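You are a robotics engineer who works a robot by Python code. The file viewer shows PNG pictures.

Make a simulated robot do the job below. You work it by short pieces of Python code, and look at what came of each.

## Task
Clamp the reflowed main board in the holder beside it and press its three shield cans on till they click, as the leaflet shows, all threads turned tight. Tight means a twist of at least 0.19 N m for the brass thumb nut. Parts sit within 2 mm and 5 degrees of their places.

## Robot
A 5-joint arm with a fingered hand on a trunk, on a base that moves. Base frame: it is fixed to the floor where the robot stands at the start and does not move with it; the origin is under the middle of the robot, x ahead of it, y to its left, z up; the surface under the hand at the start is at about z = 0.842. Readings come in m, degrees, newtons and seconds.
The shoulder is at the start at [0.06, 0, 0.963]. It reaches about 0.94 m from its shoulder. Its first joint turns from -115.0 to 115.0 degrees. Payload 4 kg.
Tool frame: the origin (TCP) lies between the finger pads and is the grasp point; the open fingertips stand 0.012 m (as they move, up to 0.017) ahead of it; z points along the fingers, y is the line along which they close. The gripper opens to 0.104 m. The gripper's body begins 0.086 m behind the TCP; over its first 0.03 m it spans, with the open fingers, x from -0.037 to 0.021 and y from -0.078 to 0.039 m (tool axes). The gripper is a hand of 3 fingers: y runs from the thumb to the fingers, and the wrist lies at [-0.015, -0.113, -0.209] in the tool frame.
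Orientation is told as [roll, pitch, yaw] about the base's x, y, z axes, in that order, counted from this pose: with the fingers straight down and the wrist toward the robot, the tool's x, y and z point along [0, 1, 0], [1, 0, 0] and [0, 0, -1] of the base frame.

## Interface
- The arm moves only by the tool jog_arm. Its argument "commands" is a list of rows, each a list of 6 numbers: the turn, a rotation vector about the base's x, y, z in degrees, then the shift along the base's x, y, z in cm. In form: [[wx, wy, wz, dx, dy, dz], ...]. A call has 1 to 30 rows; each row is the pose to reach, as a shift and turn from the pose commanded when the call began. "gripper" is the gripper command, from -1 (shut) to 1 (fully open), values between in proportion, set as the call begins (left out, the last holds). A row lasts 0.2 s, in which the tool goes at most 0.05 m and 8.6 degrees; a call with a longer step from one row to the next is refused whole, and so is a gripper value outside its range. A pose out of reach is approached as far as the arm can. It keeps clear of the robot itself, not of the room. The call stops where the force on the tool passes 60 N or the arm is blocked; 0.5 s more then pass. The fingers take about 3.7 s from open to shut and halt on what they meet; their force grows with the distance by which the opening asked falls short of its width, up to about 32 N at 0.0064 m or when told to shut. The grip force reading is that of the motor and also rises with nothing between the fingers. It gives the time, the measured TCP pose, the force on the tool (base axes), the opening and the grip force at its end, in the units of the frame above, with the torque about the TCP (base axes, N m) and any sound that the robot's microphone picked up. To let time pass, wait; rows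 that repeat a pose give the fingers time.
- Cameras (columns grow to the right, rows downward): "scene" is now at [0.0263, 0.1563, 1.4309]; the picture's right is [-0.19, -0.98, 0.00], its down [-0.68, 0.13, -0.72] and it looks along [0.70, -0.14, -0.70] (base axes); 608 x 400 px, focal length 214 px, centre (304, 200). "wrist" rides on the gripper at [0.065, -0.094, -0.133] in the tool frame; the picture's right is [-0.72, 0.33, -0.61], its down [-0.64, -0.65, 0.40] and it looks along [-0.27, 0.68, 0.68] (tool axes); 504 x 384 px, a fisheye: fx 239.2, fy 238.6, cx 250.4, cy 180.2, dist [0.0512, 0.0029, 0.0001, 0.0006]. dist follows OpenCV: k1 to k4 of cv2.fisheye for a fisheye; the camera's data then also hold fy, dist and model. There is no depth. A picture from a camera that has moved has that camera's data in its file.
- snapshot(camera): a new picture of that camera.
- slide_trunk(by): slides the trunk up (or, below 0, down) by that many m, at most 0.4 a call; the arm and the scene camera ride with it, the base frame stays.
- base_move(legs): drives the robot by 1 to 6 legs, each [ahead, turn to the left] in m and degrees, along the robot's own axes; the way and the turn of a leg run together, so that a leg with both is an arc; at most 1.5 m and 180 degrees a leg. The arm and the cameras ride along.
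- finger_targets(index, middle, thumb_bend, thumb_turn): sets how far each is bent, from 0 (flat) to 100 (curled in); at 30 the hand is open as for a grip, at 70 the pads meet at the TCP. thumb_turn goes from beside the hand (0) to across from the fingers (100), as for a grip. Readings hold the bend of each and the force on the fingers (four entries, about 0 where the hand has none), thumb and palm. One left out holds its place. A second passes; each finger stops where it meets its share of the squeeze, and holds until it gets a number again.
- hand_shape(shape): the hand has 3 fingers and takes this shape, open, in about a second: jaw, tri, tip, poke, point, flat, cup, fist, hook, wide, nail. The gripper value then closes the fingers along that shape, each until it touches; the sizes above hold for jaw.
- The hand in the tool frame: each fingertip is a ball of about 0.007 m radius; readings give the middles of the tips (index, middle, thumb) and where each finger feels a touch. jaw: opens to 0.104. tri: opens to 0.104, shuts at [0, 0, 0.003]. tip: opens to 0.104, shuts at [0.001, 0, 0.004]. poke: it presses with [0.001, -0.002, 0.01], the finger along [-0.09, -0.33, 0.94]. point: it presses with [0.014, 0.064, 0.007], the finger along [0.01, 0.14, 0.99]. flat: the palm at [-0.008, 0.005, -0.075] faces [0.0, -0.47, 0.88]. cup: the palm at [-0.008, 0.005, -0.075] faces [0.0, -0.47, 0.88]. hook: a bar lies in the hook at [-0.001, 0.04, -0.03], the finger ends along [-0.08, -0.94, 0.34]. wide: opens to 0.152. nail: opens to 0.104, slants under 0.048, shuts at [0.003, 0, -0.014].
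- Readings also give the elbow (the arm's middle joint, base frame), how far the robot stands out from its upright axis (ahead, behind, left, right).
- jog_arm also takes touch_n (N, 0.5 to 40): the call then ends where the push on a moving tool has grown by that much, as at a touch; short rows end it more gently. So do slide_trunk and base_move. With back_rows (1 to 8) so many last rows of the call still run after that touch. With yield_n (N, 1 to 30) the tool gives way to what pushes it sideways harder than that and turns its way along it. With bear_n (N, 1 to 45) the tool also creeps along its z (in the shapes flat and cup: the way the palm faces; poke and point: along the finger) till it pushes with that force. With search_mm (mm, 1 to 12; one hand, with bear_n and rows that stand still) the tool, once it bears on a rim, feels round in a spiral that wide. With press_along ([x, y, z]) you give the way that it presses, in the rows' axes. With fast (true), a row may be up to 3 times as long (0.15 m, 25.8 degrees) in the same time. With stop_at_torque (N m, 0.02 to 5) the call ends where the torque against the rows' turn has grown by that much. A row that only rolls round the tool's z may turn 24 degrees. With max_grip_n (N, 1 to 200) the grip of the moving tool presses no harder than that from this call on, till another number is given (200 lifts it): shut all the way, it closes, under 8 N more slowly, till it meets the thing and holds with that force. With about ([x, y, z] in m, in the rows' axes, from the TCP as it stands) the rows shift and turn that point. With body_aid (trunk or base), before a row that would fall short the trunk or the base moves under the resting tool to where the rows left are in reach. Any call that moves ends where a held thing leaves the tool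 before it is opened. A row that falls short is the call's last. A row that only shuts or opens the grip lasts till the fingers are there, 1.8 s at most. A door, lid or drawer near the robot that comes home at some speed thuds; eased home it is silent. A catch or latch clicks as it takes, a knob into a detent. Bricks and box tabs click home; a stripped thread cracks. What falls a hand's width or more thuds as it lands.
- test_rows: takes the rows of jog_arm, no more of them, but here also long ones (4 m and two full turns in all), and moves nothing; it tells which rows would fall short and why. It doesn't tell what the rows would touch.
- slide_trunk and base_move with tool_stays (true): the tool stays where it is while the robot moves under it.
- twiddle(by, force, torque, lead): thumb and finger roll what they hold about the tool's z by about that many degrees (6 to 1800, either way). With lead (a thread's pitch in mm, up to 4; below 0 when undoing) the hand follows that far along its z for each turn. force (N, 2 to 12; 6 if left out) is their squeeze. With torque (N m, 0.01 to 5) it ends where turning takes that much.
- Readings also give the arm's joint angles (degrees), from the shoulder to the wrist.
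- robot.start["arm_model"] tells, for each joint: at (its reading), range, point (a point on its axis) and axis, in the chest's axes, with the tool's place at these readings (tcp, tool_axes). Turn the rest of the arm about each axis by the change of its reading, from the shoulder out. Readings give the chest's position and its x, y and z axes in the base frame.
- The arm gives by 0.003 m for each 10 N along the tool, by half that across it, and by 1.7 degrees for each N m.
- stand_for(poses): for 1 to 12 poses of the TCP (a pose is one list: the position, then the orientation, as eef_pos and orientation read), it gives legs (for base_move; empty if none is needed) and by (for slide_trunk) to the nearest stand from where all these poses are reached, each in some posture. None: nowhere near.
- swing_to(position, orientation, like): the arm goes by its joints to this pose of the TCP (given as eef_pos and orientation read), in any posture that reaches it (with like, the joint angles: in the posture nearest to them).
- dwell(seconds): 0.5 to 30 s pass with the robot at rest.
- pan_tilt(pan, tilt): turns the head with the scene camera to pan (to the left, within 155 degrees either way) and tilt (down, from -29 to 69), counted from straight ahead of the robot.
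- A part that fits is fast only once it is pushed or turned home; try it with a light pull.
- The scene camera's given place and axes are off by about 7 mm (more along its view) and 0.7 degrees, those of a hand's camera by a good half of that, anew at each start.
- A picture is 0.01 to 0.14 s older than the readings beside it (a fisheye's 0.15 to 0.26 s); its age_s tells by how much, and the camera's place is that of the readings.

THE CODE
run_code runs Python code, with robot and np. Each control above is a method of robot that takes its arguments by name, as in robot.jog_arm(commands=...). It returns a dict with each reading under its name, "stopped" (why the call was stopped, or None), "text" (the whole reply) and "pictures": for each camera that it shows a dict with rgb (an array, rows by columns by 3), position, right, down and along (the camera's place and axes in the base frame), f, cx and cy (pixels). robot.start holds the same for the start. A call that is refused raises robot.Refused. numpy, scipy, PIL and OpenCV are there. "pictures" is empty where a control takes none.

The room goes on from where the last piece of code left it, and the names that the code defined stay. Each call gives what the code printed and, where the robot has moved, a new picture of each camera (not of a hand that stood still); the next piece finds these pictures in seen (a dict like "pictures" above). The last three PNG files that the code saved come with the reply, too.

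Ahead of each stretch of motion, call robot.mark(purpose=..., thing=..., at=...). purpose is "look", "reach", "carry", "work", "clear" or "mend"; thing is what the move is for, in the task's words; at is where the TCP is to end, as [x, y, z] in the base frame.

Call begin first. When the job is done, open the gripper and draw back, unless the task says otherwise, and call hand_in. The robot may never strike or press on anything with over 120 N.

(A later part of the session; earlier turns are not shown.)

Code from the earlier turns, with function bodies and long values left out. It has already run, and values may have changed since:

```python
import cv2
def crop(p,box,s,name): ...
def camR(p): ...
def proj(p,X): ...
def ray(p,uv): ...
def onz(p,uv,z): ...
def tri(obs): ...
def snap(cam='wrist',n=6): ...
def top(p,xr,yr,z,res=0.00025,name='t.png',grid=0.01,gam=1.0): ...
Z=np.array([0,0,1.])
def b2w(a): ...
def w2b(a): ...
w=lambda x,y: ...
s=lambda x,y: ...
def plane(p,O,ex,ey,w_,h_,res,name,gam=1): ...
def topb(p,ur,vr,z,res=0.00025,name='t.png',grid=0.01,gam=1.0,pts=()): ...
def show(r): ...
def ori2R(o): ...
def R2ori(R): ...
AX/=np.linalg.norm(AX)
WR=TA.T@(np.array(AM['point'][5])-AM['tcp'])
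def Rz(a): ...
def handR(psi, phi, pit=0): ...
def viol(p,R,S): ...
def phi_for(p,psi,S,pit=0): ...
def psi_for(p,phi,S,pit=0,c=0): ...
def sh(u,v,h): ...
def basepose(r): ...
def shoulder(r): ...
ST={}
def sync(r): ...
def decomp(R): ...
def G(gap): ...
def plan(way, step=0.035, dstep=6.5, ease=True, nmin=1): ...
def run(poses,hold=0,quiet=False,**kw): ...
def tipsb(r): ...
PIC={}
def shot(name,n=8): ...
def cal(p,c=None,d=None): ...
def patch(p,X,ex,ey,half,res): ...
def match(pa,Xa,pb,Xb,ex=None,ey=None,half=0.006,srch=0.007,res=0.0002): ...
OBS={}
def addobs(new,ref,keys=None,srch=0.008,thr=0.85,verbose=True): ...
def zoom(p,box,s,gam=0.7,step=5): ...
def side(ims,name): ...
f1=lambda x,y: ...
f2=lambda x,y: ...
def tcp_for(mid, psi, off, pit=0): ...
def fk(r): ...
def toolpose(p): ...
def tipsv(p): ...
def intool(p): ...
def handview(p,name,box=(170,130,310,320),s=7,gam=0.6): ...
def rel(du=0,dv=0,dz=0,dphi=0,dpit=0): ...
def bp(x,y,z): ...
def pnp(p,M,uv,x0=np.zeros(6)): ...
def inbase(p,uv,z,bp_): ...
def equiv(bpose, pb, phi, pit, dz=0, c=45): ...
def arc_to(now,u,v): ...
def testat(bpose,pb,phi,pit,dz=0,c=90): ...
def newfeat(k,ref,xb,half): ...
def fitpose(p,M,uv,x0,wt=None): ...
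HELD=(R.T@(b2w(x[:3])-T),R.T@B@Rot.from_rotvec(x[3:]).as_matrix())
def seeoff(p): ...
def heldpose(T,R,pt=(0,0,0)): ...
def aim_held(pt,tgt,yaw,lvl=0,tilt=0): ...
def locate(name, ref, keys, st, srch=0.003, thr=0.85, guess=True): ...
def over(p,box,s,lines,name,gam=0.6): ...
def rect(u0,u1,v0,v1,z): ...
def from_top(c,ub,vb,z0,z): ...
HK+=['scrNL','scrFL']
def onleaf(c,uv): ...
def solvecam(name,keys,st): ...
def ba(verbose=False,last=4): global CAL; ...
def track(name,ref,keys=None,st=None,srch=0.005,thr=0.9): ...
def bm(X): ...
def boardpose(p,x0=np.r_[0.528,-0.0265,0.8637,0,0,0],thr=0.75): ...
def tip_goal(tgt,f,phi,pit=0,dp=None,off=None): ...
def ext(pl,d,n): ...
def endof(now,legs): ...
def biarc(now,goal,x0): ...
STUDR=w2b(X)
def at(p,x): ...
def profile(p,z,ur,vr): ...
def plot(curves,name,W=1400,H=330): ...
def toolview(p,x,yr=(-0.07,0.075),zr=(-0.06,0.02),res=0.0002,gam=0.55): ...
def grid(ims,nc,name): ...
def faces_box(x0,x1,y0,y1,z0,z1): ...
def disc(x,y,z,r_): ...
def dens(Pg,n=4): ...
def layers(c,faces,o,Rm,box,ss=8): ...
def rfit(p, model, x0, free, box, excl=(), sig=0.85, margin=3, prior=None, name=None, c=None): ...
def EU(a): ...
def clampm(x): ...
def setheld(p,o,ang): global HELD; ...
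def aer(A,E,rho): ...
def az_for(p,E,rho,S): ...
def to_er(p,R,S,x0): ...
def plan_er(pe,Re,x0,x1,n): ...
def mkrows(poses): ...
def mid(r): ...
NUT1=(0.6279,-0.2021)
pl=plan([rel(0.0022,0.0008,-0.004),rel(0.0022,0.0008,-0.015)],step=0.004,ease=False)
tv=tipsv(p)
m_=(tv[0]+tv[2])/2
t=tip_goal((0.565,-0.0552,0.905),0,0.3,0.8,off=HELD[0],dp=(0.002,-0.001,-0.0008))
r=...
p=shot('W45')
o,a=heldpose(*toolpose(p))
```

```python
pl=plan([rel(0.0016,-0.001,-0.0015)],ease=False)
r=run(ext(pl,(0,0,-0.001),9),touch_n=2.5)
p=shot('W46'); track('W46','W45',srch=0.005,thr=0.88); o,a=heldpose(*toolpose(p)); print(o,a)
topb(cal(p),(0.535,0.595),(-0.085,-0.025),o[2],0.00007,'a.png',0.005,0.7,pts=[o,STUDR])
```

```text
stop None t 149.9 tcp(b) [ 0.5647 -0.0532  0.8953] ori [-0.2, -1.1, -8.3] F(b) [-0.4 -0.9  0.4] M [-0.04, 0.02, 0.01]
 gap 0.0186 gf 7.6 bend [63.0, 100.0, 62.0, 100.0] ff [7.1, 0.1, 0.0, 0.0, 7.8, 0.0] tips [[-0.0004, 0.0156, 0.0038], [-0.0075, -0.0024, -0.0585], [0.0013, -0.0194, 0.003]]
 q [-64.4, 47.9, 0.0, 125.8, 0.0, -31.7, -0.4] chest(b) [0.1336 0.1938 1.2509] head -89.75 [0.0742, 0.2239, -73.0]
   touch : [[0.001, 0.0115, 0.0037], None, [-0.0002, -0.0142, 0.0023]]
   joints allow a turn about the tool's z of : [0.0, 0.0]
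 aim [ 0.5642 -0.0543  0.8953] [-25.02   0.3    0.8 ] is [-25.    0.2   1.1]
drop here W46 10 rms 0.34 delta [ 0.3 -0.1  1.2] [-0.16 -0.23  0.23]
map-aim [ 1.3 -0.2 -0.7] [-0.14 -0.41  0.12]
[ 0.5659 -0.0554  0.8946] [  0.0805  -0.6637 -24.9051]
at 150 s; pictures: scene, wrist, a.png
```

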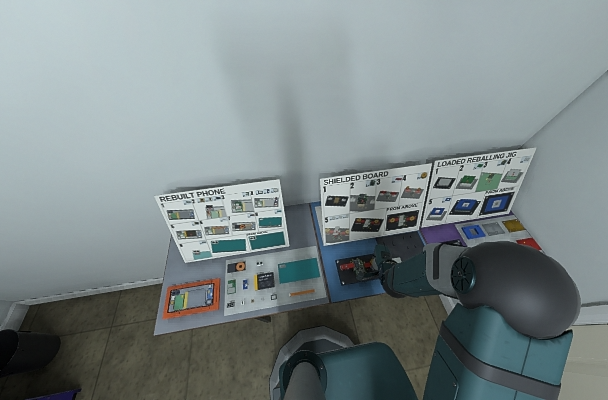

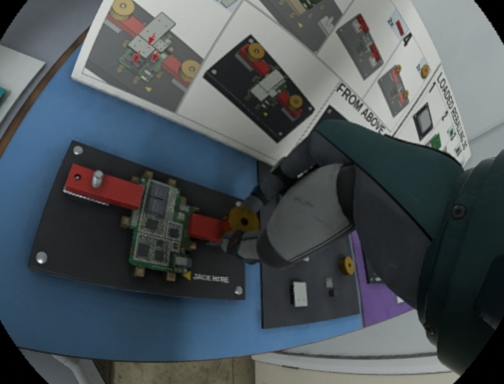

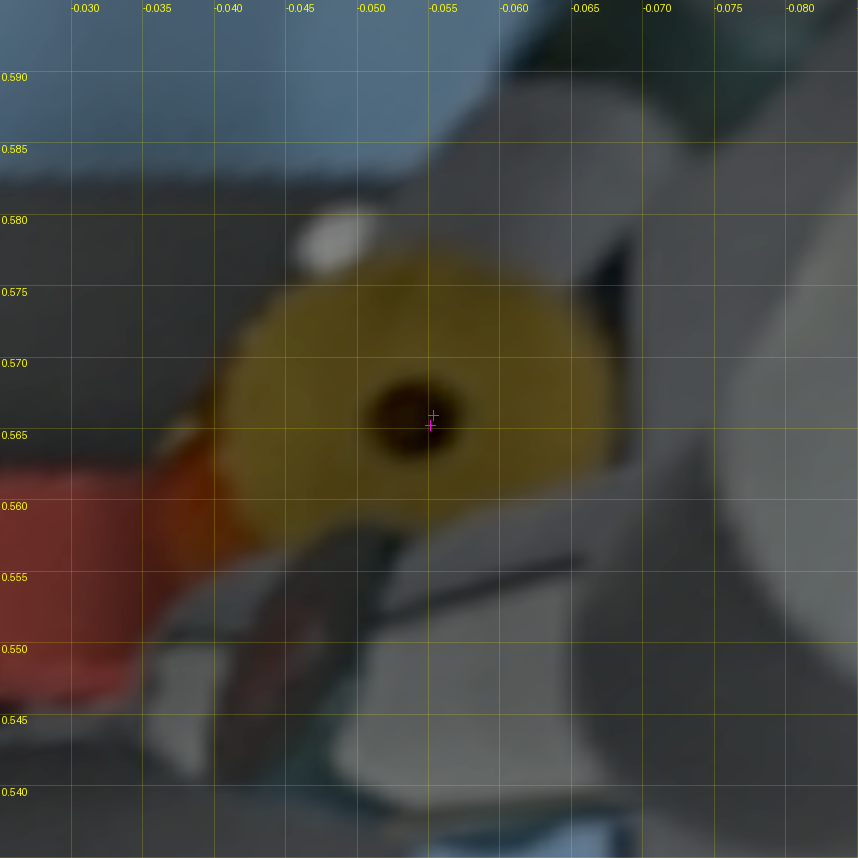

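```python
r=run(ext([],(0,0,-0.0007),7),touch_n=2.5)
p=shot('W47'); track('W47','W45',srch=0.005,thr=0.88); o,a=heldpose(*toolpose(p)); print(o,a)
def cyl(r_,z0,z1,n=24):
    an=np.linspace(0,2*np.pi,n+1); return an
def nutm(x):
    o=b2w(x[:3]); Rm=EU([x[3],x[4],0]); return [disc(0,0,-x[6]*k/6,x[5]) for k in (6,)]+[disc(0,0,0,x[5]),disc(0,0,0,0.0029)],o,Rm
side([zoom(PIC[n],(215,195,275,255),8,0.6) for n in ('W44','W45','W47')],'b.png')
topb(cal(p),(0.535,0.595),(-0.085,-0.025),o[2],0.00007,'a.png',0.005,0.7,pts=[o,STUDR])
```

```text
stop None t 151.6 tcp(b) [ 0.5639 -0.0529  0.8899] ori [-0.2, -1.1, -8.3] F(b) [-2.  -1.5  1.2] M [-0.02, 0.04, 0.02]
 gap 0.0186 gf 8.1 bend [63.0, 100.0, 62.0, 100.0] ff [7.1, 0.0, 0.0, 0.1, 7.9, 0.0] tips [[-0.0004, 0.0156, 0.0038], [-0.0075, -0.0024, -0.0585], [0.0003, -0.0186, 0.003]]
 q [-64.4, 48.7, 0.0, 125.5, 0.0, -32.3, -0.4] chest(b) [0.1336 0.1938 1.2509] head -89.75 [0.0742, 0.2239, -73.0]
   touch : [[0.0004, 0.0102, 0.0043], None, [-0.0006, -0.0137, 0.0027]]
   joints allow a turn about the tool's z of : [0.0, 0.0]
 aim [ 0.5642 -0.0543  0.8904] [-25.01   0.3    0.8 ] is [-25.    0.2   1.1]
W47 11 rms 0.32 delta [ 0.6 -1.  -1.2] [-0.03 -0.21  0.17]
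map-aim [ 0.8 -0.  -0.9] [-0.08 -0.39  0.12]
[ 0.5654 -0.0552  0.8895] [  0.1234  -0.6123 -24.8915]
at 152 s; pictures: scene, wrist, b.png, a.png
```

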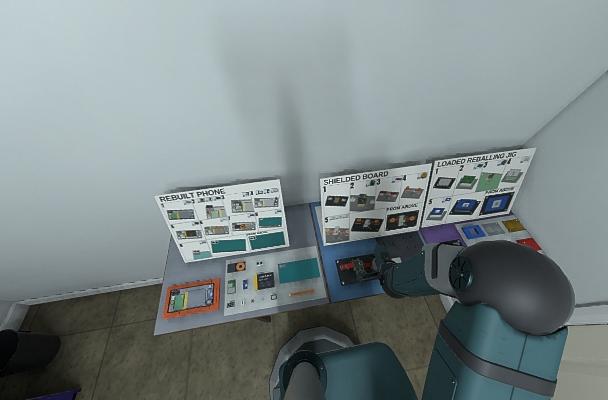

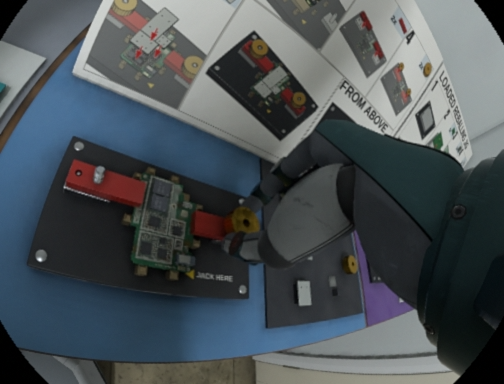

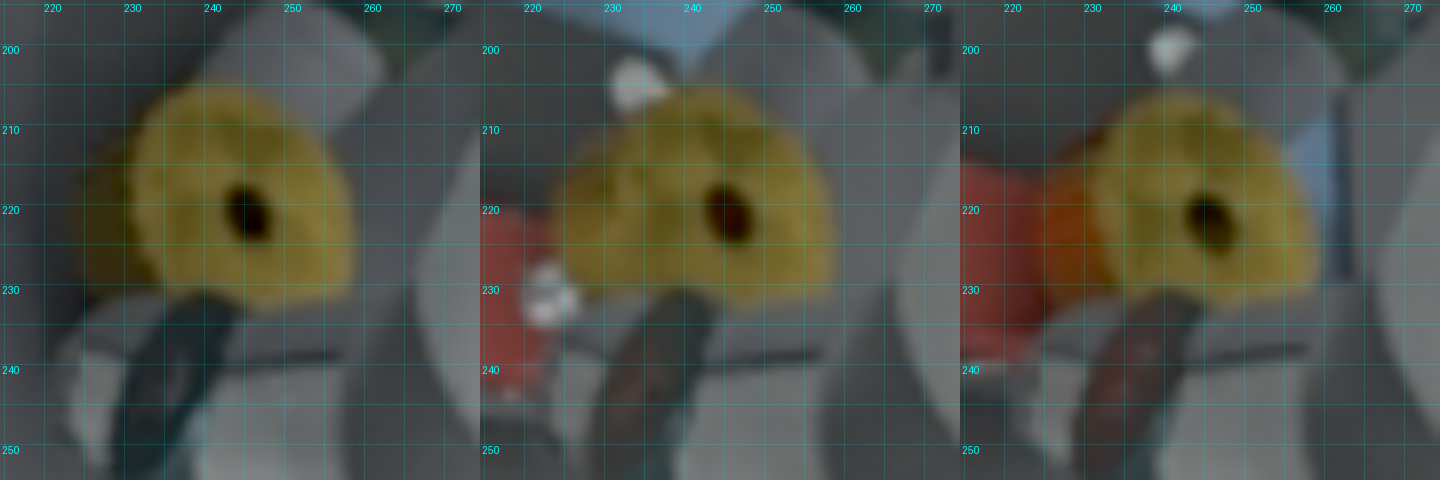

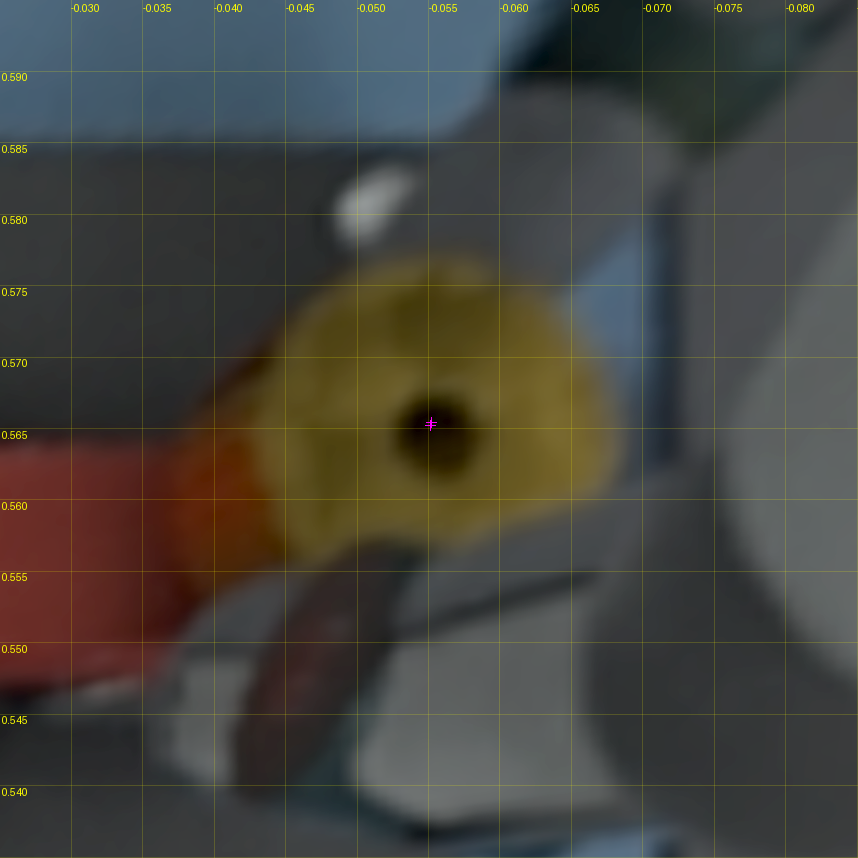

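```python
robot.mark(purpose="work",thing="brass thumb nut",at=list(ST['p']-Z*0.006))
r=run(ext([],(-0.0001,-0.0001,-0.0007),6),touch_n=2.5)
p=shot('W48'); track('W48','W45',srch=0.005,thr=0.88); o,a=heldpose(*toolpose(p)); print(o,a)
def nutz(p,S,z0):
    # height of the nut's top from its rim and hole on the stud's axis
    c=cal(p); best=[]
    an=np.radians(np.arange(-20,100,5)); 
    for z in np.arange(z0-0.008,z0+0.006,0.0001):
        g=lambda r_,a_:cv2.remap(p['rgbf'],*[x[None].astype(np.float32) for x in proj(c,b2w(np.c_[S[0]+r_*np.cos(a_),S[1]+r_*np.sin(a_),np.full(len(a_),z)])).T],cv2.INTER_LINEAR)[0]
        a2=np.linspace(0,6.28,24); yel=lambda q:(q[:,0]+q[:,1])/2-q[:,2]
        best.append((yel(g(0.0038,a2)).mean()-yel(g(0.002,a2)).mean(),z))
    return round(max(best)[1],4)
print([nutz(PIC[n],(0.565,-0.0553),0.889) for n in ('W47','W48')])
```

```text
(synced)
stop stopped in row 3: the force on the tool changed by as much as was asked; the commanded pose now lies on the row's line, as far along as the tool got t 152.6 tcp(b) [ 0.564  -0.0528  0.8896] ori [-0.2, -1.1, -8.3] F(b) [-1.7 -2.3  0.6] M [-0.03, 0.0, 0.02]
 gap 0.0188 gf 8.0 bend [63.0, 100.0, 62.0, 100.0] ff [7.4, 0.1, 0.0, 0.1, 7.8, 0.0] tips [[-0.0004, 0.0156, 0.0038], [-0.0075, -0.0024, -0.0585], [0.0003, -0.0186, 0.003]]
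 q [-64.4, 48.8, 0.0, 125.5, 0.0, -32.3, -0.4] chest(b) [0.1335 0.1937 1.2509] head -89.75 [0.0742, 0.2239, -73.0]
   touch : [[0.0012, 0.0112, 0.0038], None, [-0.0009, -0.0141, 0.0035]]
   joints allow a turn about the tool's z of : [0.0, 0.0]
   stopped in row 3 : the force on the tool changed by as much as was asked; the commanded pose now lies on the row's line, as far along as the tool got
 aim [ 0.5636 -0.0549  0.8862] [-25.11   0.3    0.8 ] is [-25.    0.2   1.1]
W48 11 rms 0.34 delta [ 0.6 -1.2 -1.3] [-0.04 -0.19  0.16]
map-aim [ 1.  -1.5 -0.5] [-0.04 -0.06  0.11]
[ 0.5654 -0.0552  0.8891] [  0.1201  -0.6008 -24.8848]
[np.float64(0.8893), np.float64(0.8895)]
at 153 s; pictures: scene, wrist
```

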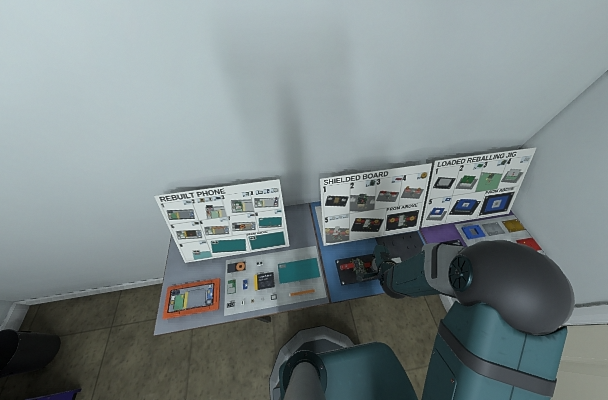

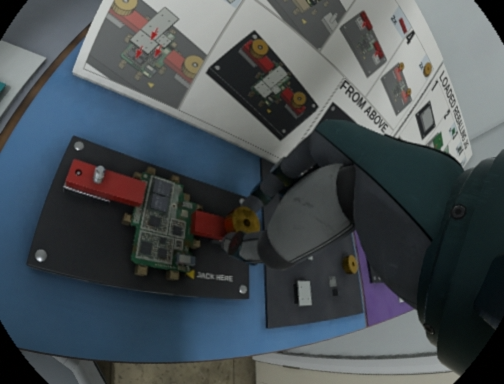

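```python
r=run(plan([rel(-0.0005,-0.0008,-0.0005)]),hold=2)
r=robot.twiddle(by=360,lead=1.0,force=7,torque=0.22); sync(r); show(r); print(r['text'][-500:])
p=shot('W49'); track('W49','W45',srch=0.005,thr=0.88); print(nutz(p,(0.565,-0.0553),0.888),tipsv(p))
zoom(p,(205,185,285,265),10,0.6).save('a.png')
```

```text
stop None t 153.3 tcp(b) [ 0.564  -0.0528  0.8896] ori [-0.2, -1.1, -8.3] F(b) [-0.8 -2.2  1.6] M [-0.02, -0.01, 0.01]
 gap 0.0188 gf 8.3 bend [63.0, 100.0, 62.0, 100.0] ff [7.5, 0.0, 0.0, 0.1, 7.6, 0.0] tips [[-0.0004, 0.0156, 0.0038], [-0.0075, -0.0024, -0.0585], [0.0003, -0.0186, 0.003]]
 q [-64.4, 48.8, 0.0, 125.5, 0.0, -32.3, -0.4] chest(b) [0.1335 0.1936 1.2509] head -89.75 [0.0742, 0.2239, -72.9]
   mean force : [-1.12, -1.94, 0.8]
   touch : [[0.0009, 0.0107, 0.0039], None, [-0.0002, -0.0152, 0.0028]]
   joints allow a turn about the tool's z of : [0.0, 0.0]
 aim [ 0.5635 -0.0536  0.8891] [-25.1   0.2   1.1] is [-25.    0.2   1.1]
stop None t 173.8 tcp(b) [ 0.5635 -0.053   0.8885] ori [-0.2, -1.1, -8.3] F(b) [ 0.1 -0.4  0.4] M [0.0, 0.03, -0.03]
 gap 0.0266 gf 0.0 bend [61.0, 96.0, 63.0, 100.0] ff [0.1, 0.0, 0.0, 0.0, 0.0, 0.0] tips [[0.006, 0.019, 0.0029], [-0.0082, -0.002, -0.0519], [-0.0062, -0.0219, 0.0032]]
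 q [-64.4, 49.0, 0.0, 125.3, 0.0, -32.4, -0.4] chest(b) [0.1337 0.1938 1.2509] head -89.74 [0.0742, 0.2239, -72.9]
   fingers rolled : 361.0
   strokes : 10
rtips: [[0.006, 0.019, 0.0029], [-0.0082, -0.002, -0.0519], [-0.0062, -0.0219, 0.0032]]
joint angles: [-64.4, 49.0, 0.0, 125.3, 0.0, -32.4, -0.4]
elbow: [0.3654, 0.1249, 1.4444]
trunk travel left (down, up): [-0.763, 0.227]
robot x, y, heading: [0.0742, 0.2239, -72.9]
stands out: [0.287, 0.286, 0.478, 0.326]
chest position: [0.0724, 0.2241, 1.2509]
chest axes: [[0.2917, -0.9565, 0.0], [0.9565, 0.2917, -0.0002], [0.0002, 0.0001, 1.0]]
head pan, tilt: [79.9, 57.9]
fingers rolled: 361.0
strokes: 10
drop here W49 10 rms 0.36 delta [-0.7 -0.9 -1.6] [-0.13 -0.25  0.2 ]
map-aim [ 1.9 -1.5 -0.9] [-0.09 -0.11  0.09]
0.8878 [[ 0.5852 -0.0571  0.8851]
 [ 0.5592 -0.0604  0.9395]
 [ 0.543  -0.0509  0.8839]]
at 174 s; pictures: scene, wrist, a.png
```

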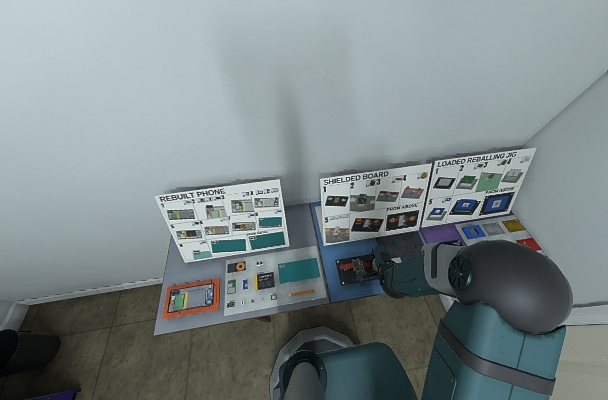

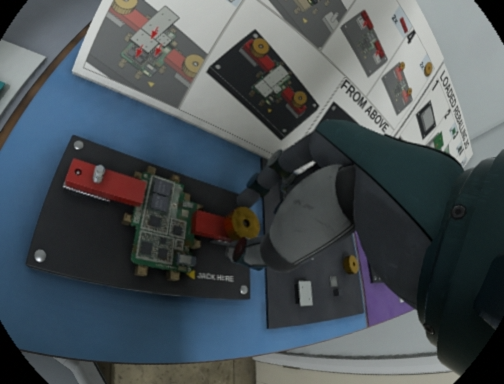

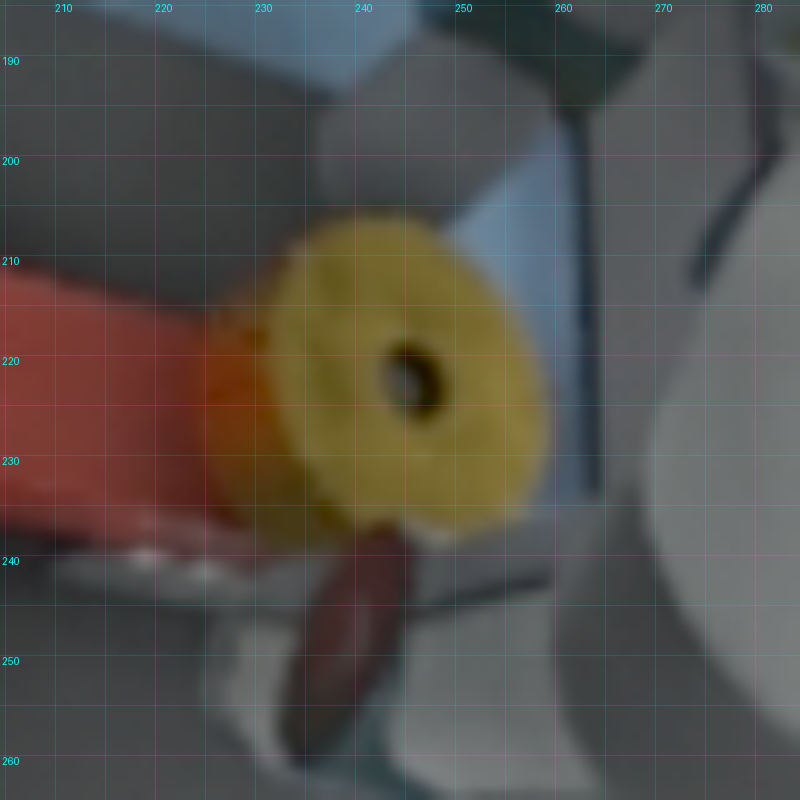

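```python
r=robot.twiddle(by=1080,lead=1.0,force=7,torque=0.23)
print(r['text']); sync(r)
```

```text
time_s: 218.8
eef_pos: [0.5557, 0.1101, 0.8859]
orientation: [-0.2, -1.1, -8.4]
force: [0.2, -0.4, 0.4]
mean force: [0.22, -0.15, 0.05]
moment: [-0.02, -0.01, -0.02]
finger_gap: 0.0182
grasp_force: 9.4
shape: tip
bend: [64.0, 99.0, 62.0, 100.0]
finger forces: [8.9, 0.0, 0.1, 0.0, 8.4, 0.0]
fingertips: [[0.0, 0.0154, 0.0041], [-0.0092, -0.004, -0.0556], [-0.0001, -0.0186, 0.003]]
touch: [[0.0008, 0.0103, 0.0037], -, [-0.0003, -0.0138, 0.0035]]
joint angles: [-64.4, 49.5, 0.0, 125.2, 0.0, -32.7, -0.4]
elbow: [0.3705, 0.1236, 1.4403]
trunk travel left (down, up): [-0.763, 0.227]
robot x, y, heading: [0.0742, 0.2239, -72.9]
stands out: [0.288, 0.286, 0.472, 0.326]
chest position: [0.0725, 0.2241, 1.2509]
chest axes: [[0.2915, -0.9566, 0.0], [0.9566, 0.2915, -0.0003], [0.0003, 0.0001, 1.0]]
head pan, tilt: [79.9, 57.9]
fingers rolled: 777.0
strokes: 19
stopped: the wrist has no room to roll
at 219 s; pictures: scene, wrist
```

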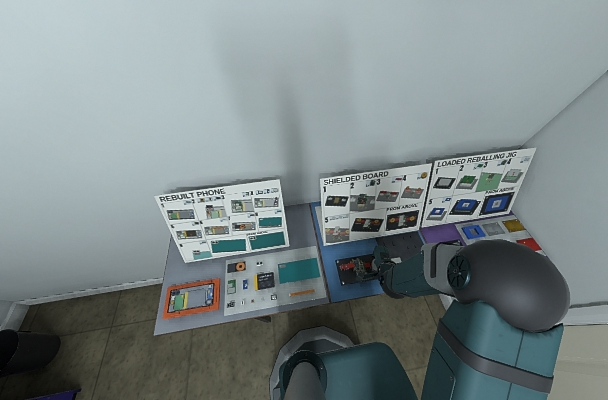

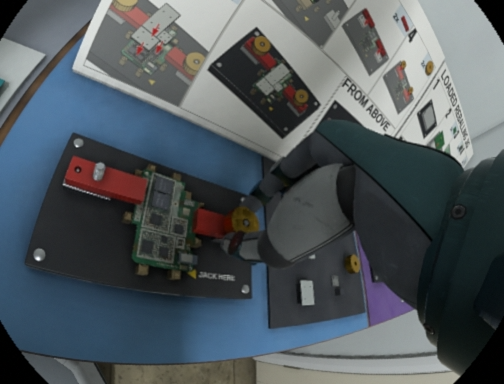

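```python
show(r)
p=shot('W50')
track('W50','W49',HK,6)
```

```text
stop the wrist has no room to roll t 218.8 tcp(b) [ 0.5639 -0.0542  0.8859] ori [-0.2, -1.1, -8.4] F(b) [ 0.1 -0.4  0.4] M [-0.02, -0.01, -0.02]
 gap 0.0182 gf 9.4 bend [64.0, 99.0, 62.0, 100.0] ff [8.9, 0.0, 0.1, 0.0, 8.4, 0.0] tips [[0.0, 0.0154, 0.0041], [-0.0092, -0.004, -0.0556], [-0.0001, -0.0186, 0.003]]
 q [-64.4, 49.5, 0.0, 125.2, 0.0, -32.7, -0.4] chest(b) [0.1338 0.1938 1.2509] head -89.75 [0.0742, 0.2239, -72.9]
   mean force : [0.22, -0.15, 0.05]
   touch : [[0.0008, 0.0103, 0.0037], None, [-0.0003, -0.0138, 0.0035]]
   fingers rolled : 777.0
   strokes : 19
W50 4 rms 0.23 delta [ 0.1 -1.5 -0.3] [ 0.34 -0.31  0.26]
map-aim [ 1.4 -1.  -1.5] [ 0.29 -0.3   0.26]
at 219 s; pictures: none, as the robot has not moved
```

```python
p['rgbf']=p['rgb'].astype(np.float32) if 'rgbf' not in p else p['rgbf']
print(nutz(p,(0.565,-0.0553),0.885)); print(tipsv(p))
```

```text
0.8853
[[ 0.5794 -0.0618  0.8806]
 [ 0.5566 -0.0616  0.9398]
 [ 0.5484 -0.0476  0.881 ]]
at 219 s; pictures: none, as the robot has not moved
```

```python
a=np.linspace(0,6.283,30)
circ=lambda c,r_,z:[(c[0]+r_*np.cos(t),c[1]+r_*np.sin(t),z) for t in a]
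S1=(0.565,-0.0553)
i1=over(p,(200,170,300,270),8,[(circ(S1,0.013,0.885),'cyan')],None,0.6)
i2=zoom(p,(200,170,300,270),8,0.6,step=100)
side([i1,i2],'a.png')
print(decomp(ST['R']), AX, WR)
for f in (-20,-10,0,10,20): print(f, psi_for(ST['p'],f,ST['S'],1))
```

```text
(np.float64(-25.099999999999998), np.float64(0.20000000000000187), np.float64(1.1000000000000079)) [-0.0001  0.6018  0.7987] [-0.015  -0.1135 -0.2093]
-20 -51.36109747219516
-10 -39.28049281807819
0 -25.462813307312803
10 -11.504597774885946
20 0.9412241357015547
at 219 s; pictures: a.png
```

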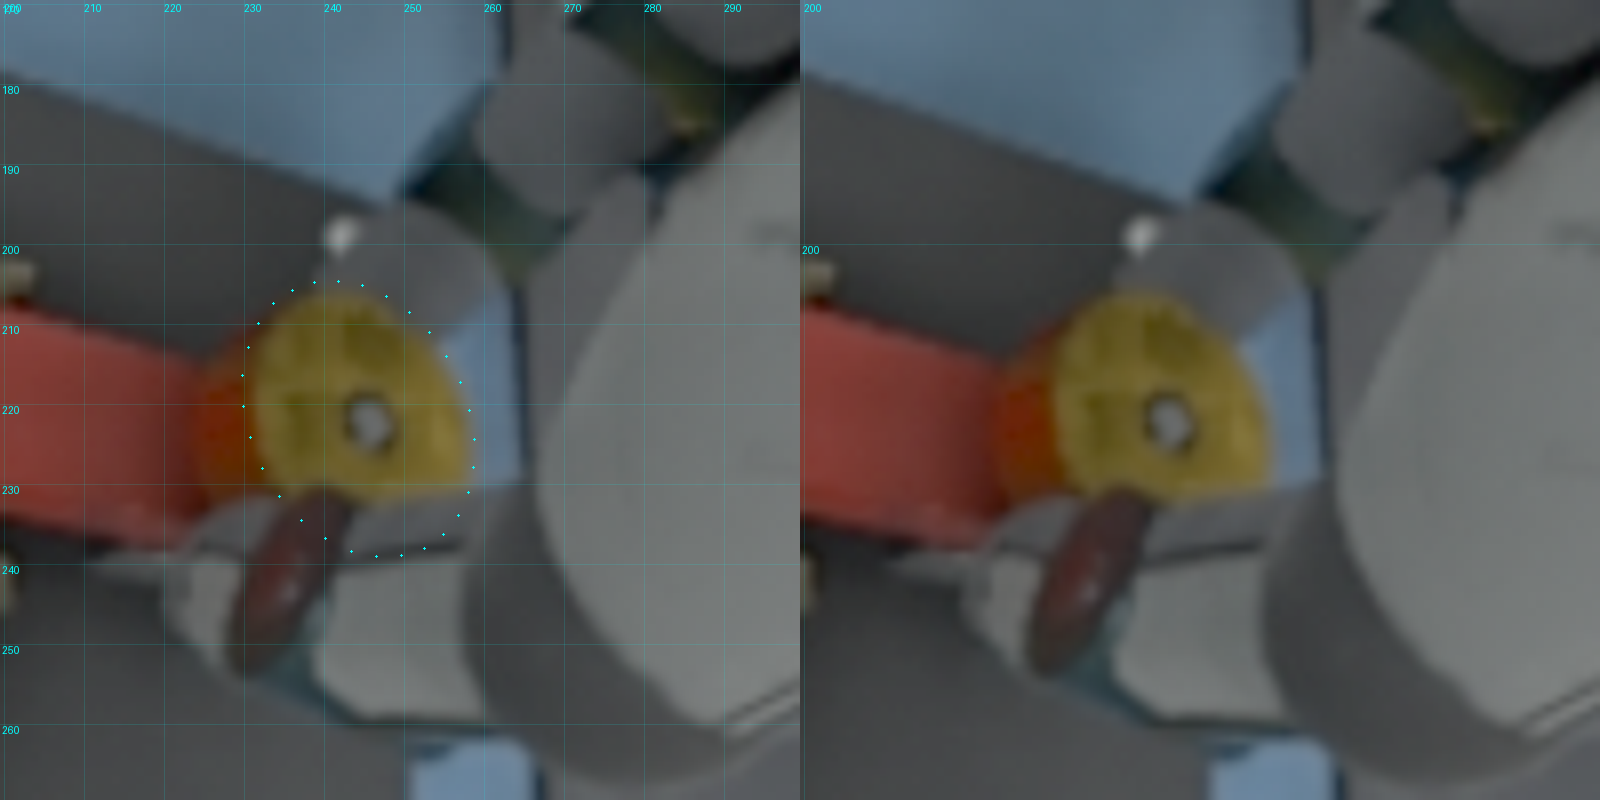

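```python
def twist(dpsi,n):
    t=np.array(ST['r']['fingertips']); off=(t[0]+t[2])/2; off[0]=0
    mid=w2b(ST['p']+ST['R']@off); psi,ph,pi=decomp(ST['R']); out=[]
    for i in range(1,n+1):
        g=tcp_for(mid,psi+dpsi*i,off,pi); out.append((b2w(g[:3]),handR(psi+dpsi*i,g[3],pi)))
    return out
robot.mark(purpose='work',thing='brass thumb nut',at=list(map(float,ST['p'])))
pl=[(ST['p'],ST['R'])]+twist(-1.3,20)
r=run(pl,gripper=-1,max_grip_n=24,stop_at_torque=0.2); print(r['text'])
```

```text
(synced)
stop stopped in row 16: the torque grew by the amount asked; the commanded pose is now the measured one t 223.8 tcp(b) [ 0.5637 -0.0536  0.8855] ori [13.1, -1.1, -26.4] F(b) [-2.6 -2.7 -1. ] M [-0.06, -0.02, 0.21]
 gap 0.0158 gf 23.8 bend [64.0, 100.0, 62.0, 100.0] ff [25.0, 0.0, 0.0, 0.0, 24.7, 0.1] tips [[0.0001, 0.0141, 0.0044], [-0.0078, -0.0024, -0.0581], [-0.001, -0.0185, 0.0025]]
 q [-63.1, 50.7, 0.0, 126.8, 0.0, -37.5, 20.7] chest(b) [0.1335 0.1934 1.2509] head -89.77 [0.0742, 0.2239, -73.0]
   touch : [[0.0004, 0.011, 0.0045], None, [-0.0011, -0.0139, 0.0024]]
   joints allow a turn about the tool's z of : [0.0, 0.0]
   stopped in row 16 : the torque grew by the amount asked; the commanded pose is now the measured one
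 aim [ 0.5625 -0.0555  0.8857] [-51.1 -19.6   1.1] is [-43.1 -13.1   1.1]
time_s: 223.8
eef_pos: [0.5553, 0.1106, 0.8855]
orientation: [13.1, -1.1, -26.4]
force: [-1.7, -3.3, -1.0]
moment: [-0.06, -0.02, 0.21]
finger_gap: 0.0158
grasp_force: 23.8
shape: tip
bend: [64.0, 100.0, 62.0, 100.0]
finger forces: [25.0, 0.0, 0.0, 0.0, 24.7, 0.1]
fingertips: [[0.0001, 0.0141, 0.0044], [-0.0078, -0.0024, -0.0581], [-0.001, -0.0185, 0.0025]]
touch: [[0.0004, 0.011, 0.0045], -, [-0.0011, -0.0139, 0.0024]]
joint angles: [-63.1, 50.7, 0.0, 126.8, 0.0, -37.5, 20.7]
elbow: [0.3702, 0.1169, 1.4376]
joints allow a turn about the tool's z of: [0.0, 0.0]
trunk travel left (down, up): [-0.763, 0.227]
robot x, y, heading: [0.0742, 0.2239, -73.0]
stands out: [0.307, 0.286, 0.462, 0.326]
chest position: [0.0723, 0.2236, 1.2509]
chest axes: [[0.2912, -0.9566, -0.0003], [0.9566, 0.2912, 0.0], [0.0001, -0.0003, 1.0]]
head pan, tilt: [79.9, 57.9]
stopped in row 16: the torque grew by the amount asked; the commanded pose is now the measured one
at 224 s; pictures: scene, wrist
```

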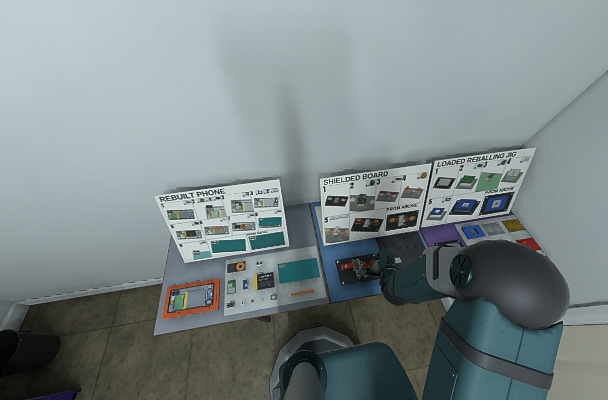

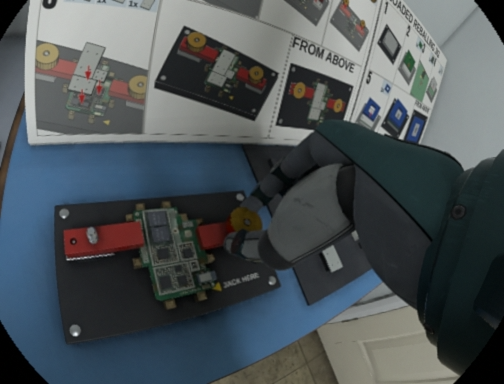

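```python
r=run(twist(-1.0,7),stop_at_torque=0.06); print(r.get('sound'))
s=robot.snapshot(camera='scene'); print([k for k in s]); print(s['text'])
```

```text
(synced)
stop stopped in row 4: the held thing left the tool; the commanded pose is now the measured one t 225.4 tcp(b) [ 0.5721 -0.059   0.886 ] ori [16.6, -1.7, -30.5] F(b) [ 5.6 -3.7 -3.3] M [0.06, 0.0, -0.02]
 gap 0.0067 gf 24.2 bend [71.0, 100.0, 73.0, 98.0] ff [0.0, 0.0, 0.0, 0.1, 0.1, 0.0] tips [[0.0019, 0.0051, 0.0025], [-0.0078, -0.0024, -0.0581], [0.0103, 0.0072, -0.0048]]
 q [-62.6, 51.5, 0.0, 126.3, 0.0, -39.6, 25.4] chest(b) [0.1334 0.1934 1.2506] head -89.76 [0.0742, 0.2239, -73.0]
   joints allow a turn about the tool's z of : [0.0, 0.0]
   stopped in row 4 : the held thing left the tool; the commanded pose is now the measured one
 aim [ 0.5631 -0.054   0.8854] [-50.1  -18.94   1.1 ] is [-47.2 -16.6   1.7]
None
['stopped', 'text', 'taken', 'pictures']
taken
at 226 s; pictures: scene, wrist
```

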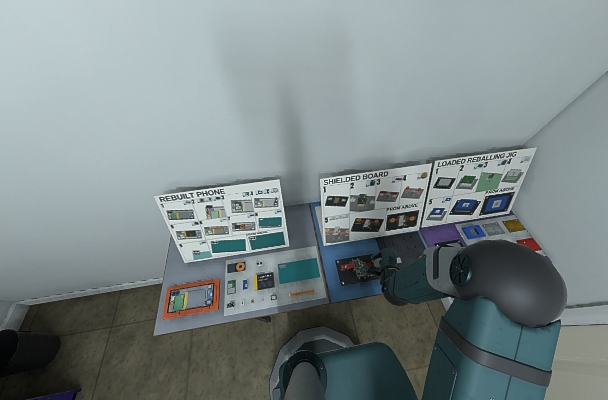

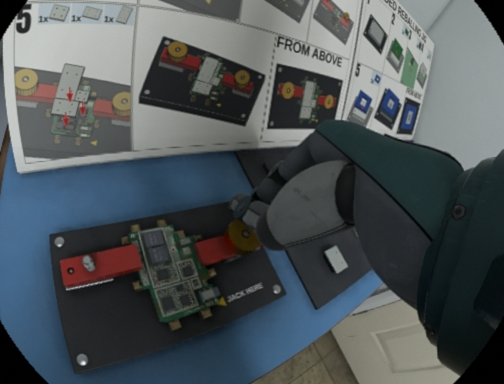

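```python
p=shot('W51'); track('W51','W50',None,6,srch=0.008,thr=0.8)
p['rgbf']=p['rgb'].astype(np.float32)
print(tipsv(p))
i1=over(p,(190,170,300,280),7,[(circ(S1,0.013,0.885),'cyan')],None,0.6)
i2=zoom(p,(120,200,260,340),6,0.6,step=100)
side([i1,i2],'a.png')
```

```text
W51 4 rms 0.23 delta [ 0.6 -3.3 -1.3] [ 0.39 -0.44  0.19]
map-aim [ 1.1 -0.3 -0.5] [ 0.3  -0.49  0.25]
[[ 0.5786 -0.0613  0.8838]
 [ 0.5524 -0.0731  0.9386]
 [ 0.5841 -0.0587  0.8933]]
at 226 s; pictures: a.png
```

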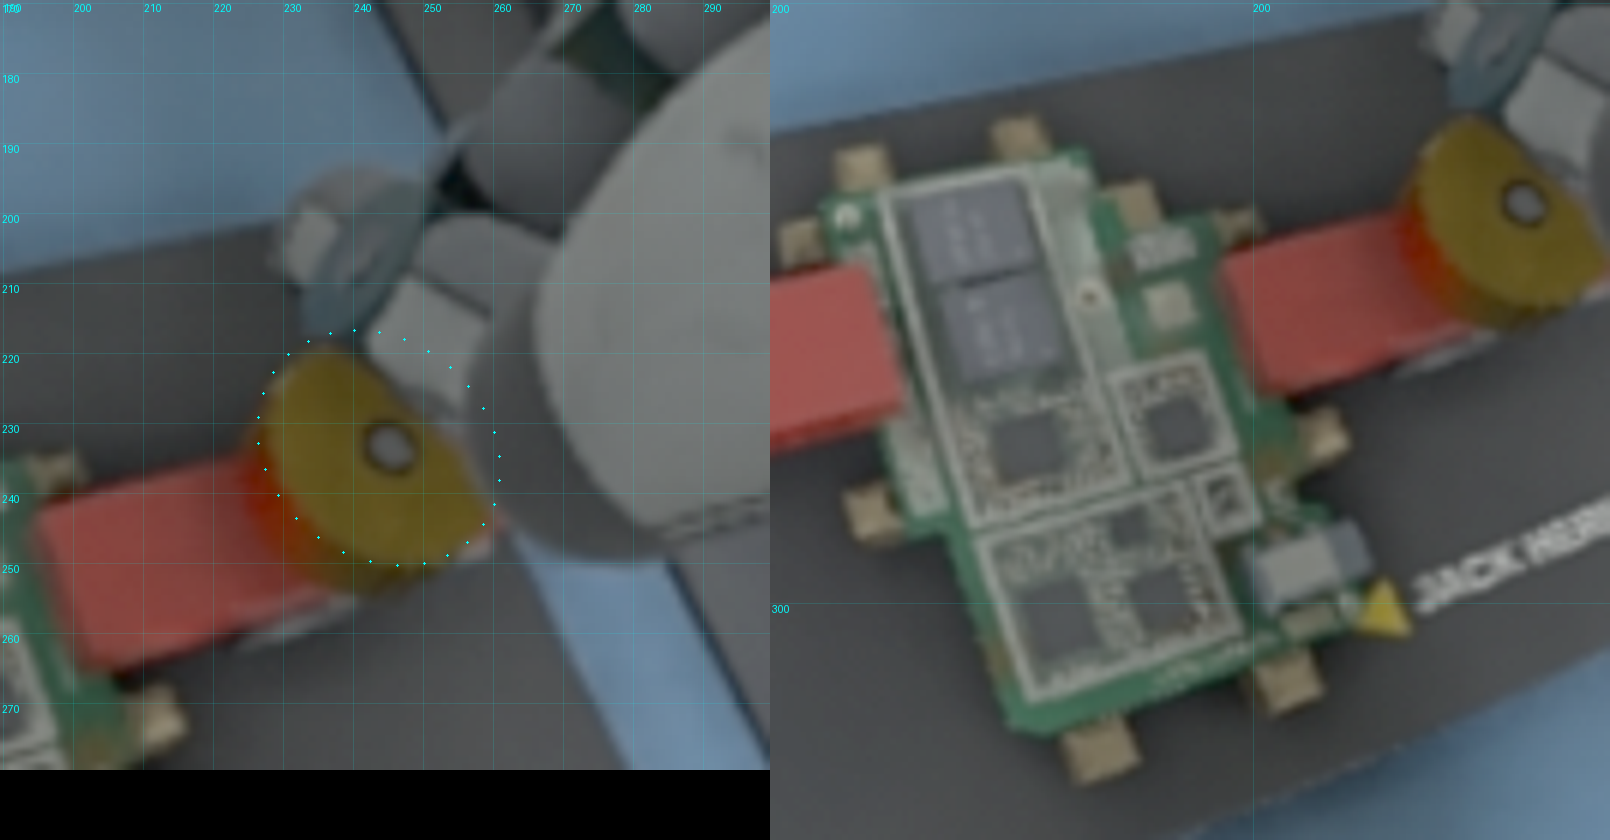

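```python
r=robot.dwell(seconds=0.5); print(r['text']); ST['r']=r
p=shot('W52'); track('W52','W51',None,6); print(tipsv(p))
handview(p,'a.png',box=(190,160,310,280),s=8)
```

```text
time_s: 226.2
eef_pos: [0.5658, 0.1103, 0.8895]
orientation: [16.7, -1.8, -30.5]
force: [7.9, 3.2, 4.5]
mean force: [7.29, 0.75, 2.33]
moment: [0.04, 0.0, -0.01]
finger_gap: 0.0036
grasp_force: 0.1
shape: tip
bend: [63.0, 93.0, 76.0, 99.0]
finger forces: [0.0, 0.0, 0.0, 0.0, 8.9, 0.1]
fingertips: [[0.0, 0.012, 0.0044], [-0.0087, -0.0036, -0.048], [0.0075, 0.0022, -0.0018]]
touch: [-, -, [0.0035, -0.0022, 0.0029]]
joint angles: [-62.7, 51.2, 0.0, 126.4, 0.0, -39.5, 25.5]
elbow: [0.3738, 0.116, 1.4343]
trunk travel left (down, up): [-0.763, 0.227]
robot x, y, heading: [0.0742, 0.224, -72.9]
stands out: [0.314, 0.286, 0.464, 0.326]
chest position: [0.0734, 0.2243, 1.2506]
chest axes: [[0.292, -0.9564, 0.0002], [0.9564, 0.292, -0.0009], [0.0008, 0.0004, 1.0]]
head pan, tilt: [79.9, 57.9]
W52 4 rms 0.23 delta [-0.8 -2.5 -1.1] [ 0.42 -0.4   0.19]
map-aim [ 1.7 -0.2  1.8] [ 0.22 -0.74  0.24]
[[ 0.583  -0.0672  0.884 ]
 [ 0.5537 -0.0708  0.9309]
 [ 0.58   -0.0562  0.8918]]
at 226 s; pictures: scene, wrist, a.png
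```

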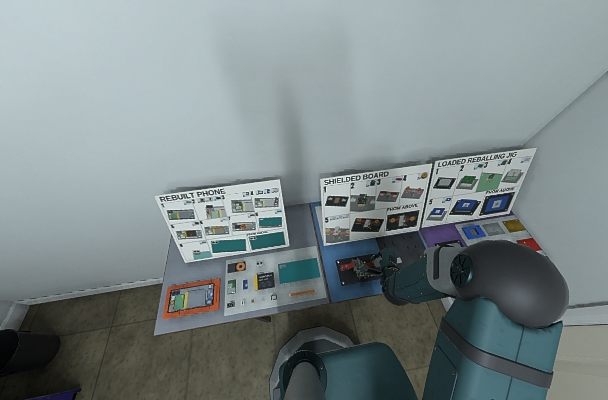

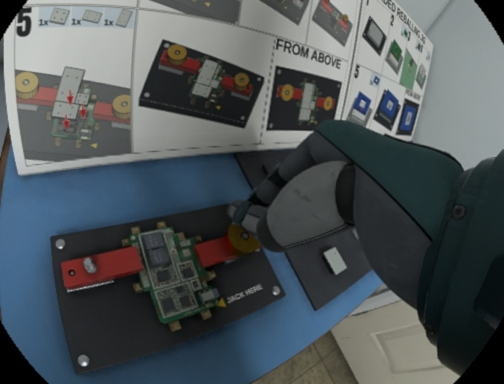

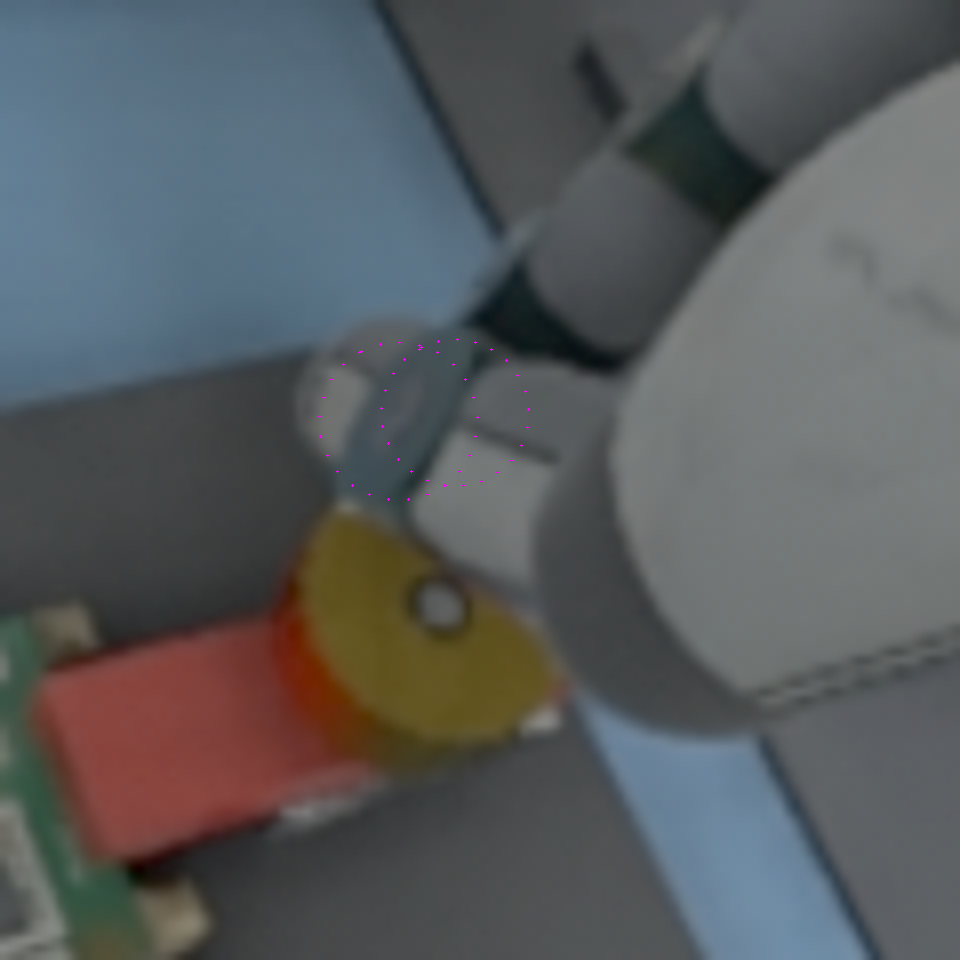

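```python
p=PIC['W51']
arc=lambda c,r_,z,a0,a1:[(c[0]+r_*np.cos(t),c[1]+r_*np.sin(t),z) for t in np.radians(np.linspace(a0,a1,12))]
i1=over(p,(210,205,275,270),12,[(arc(S1,0.013,0.8855,0,260),'cyan'),(arc(S1,0.013,0.8775,40,220),'lime'),(arc(S1,0.013,0.8715,40,220),'white')],None,0.5)
i2=zoom(p,(210,205,275,270),12,0.5,step=1000)
side([i1,i2],'a.png')
i3=zoom(PIC['W51'],(10,40,260,160),6,0.8,step=1000); i3.save('b.png')
```

```text
at 226 s; pictures: a.png, b.png
```

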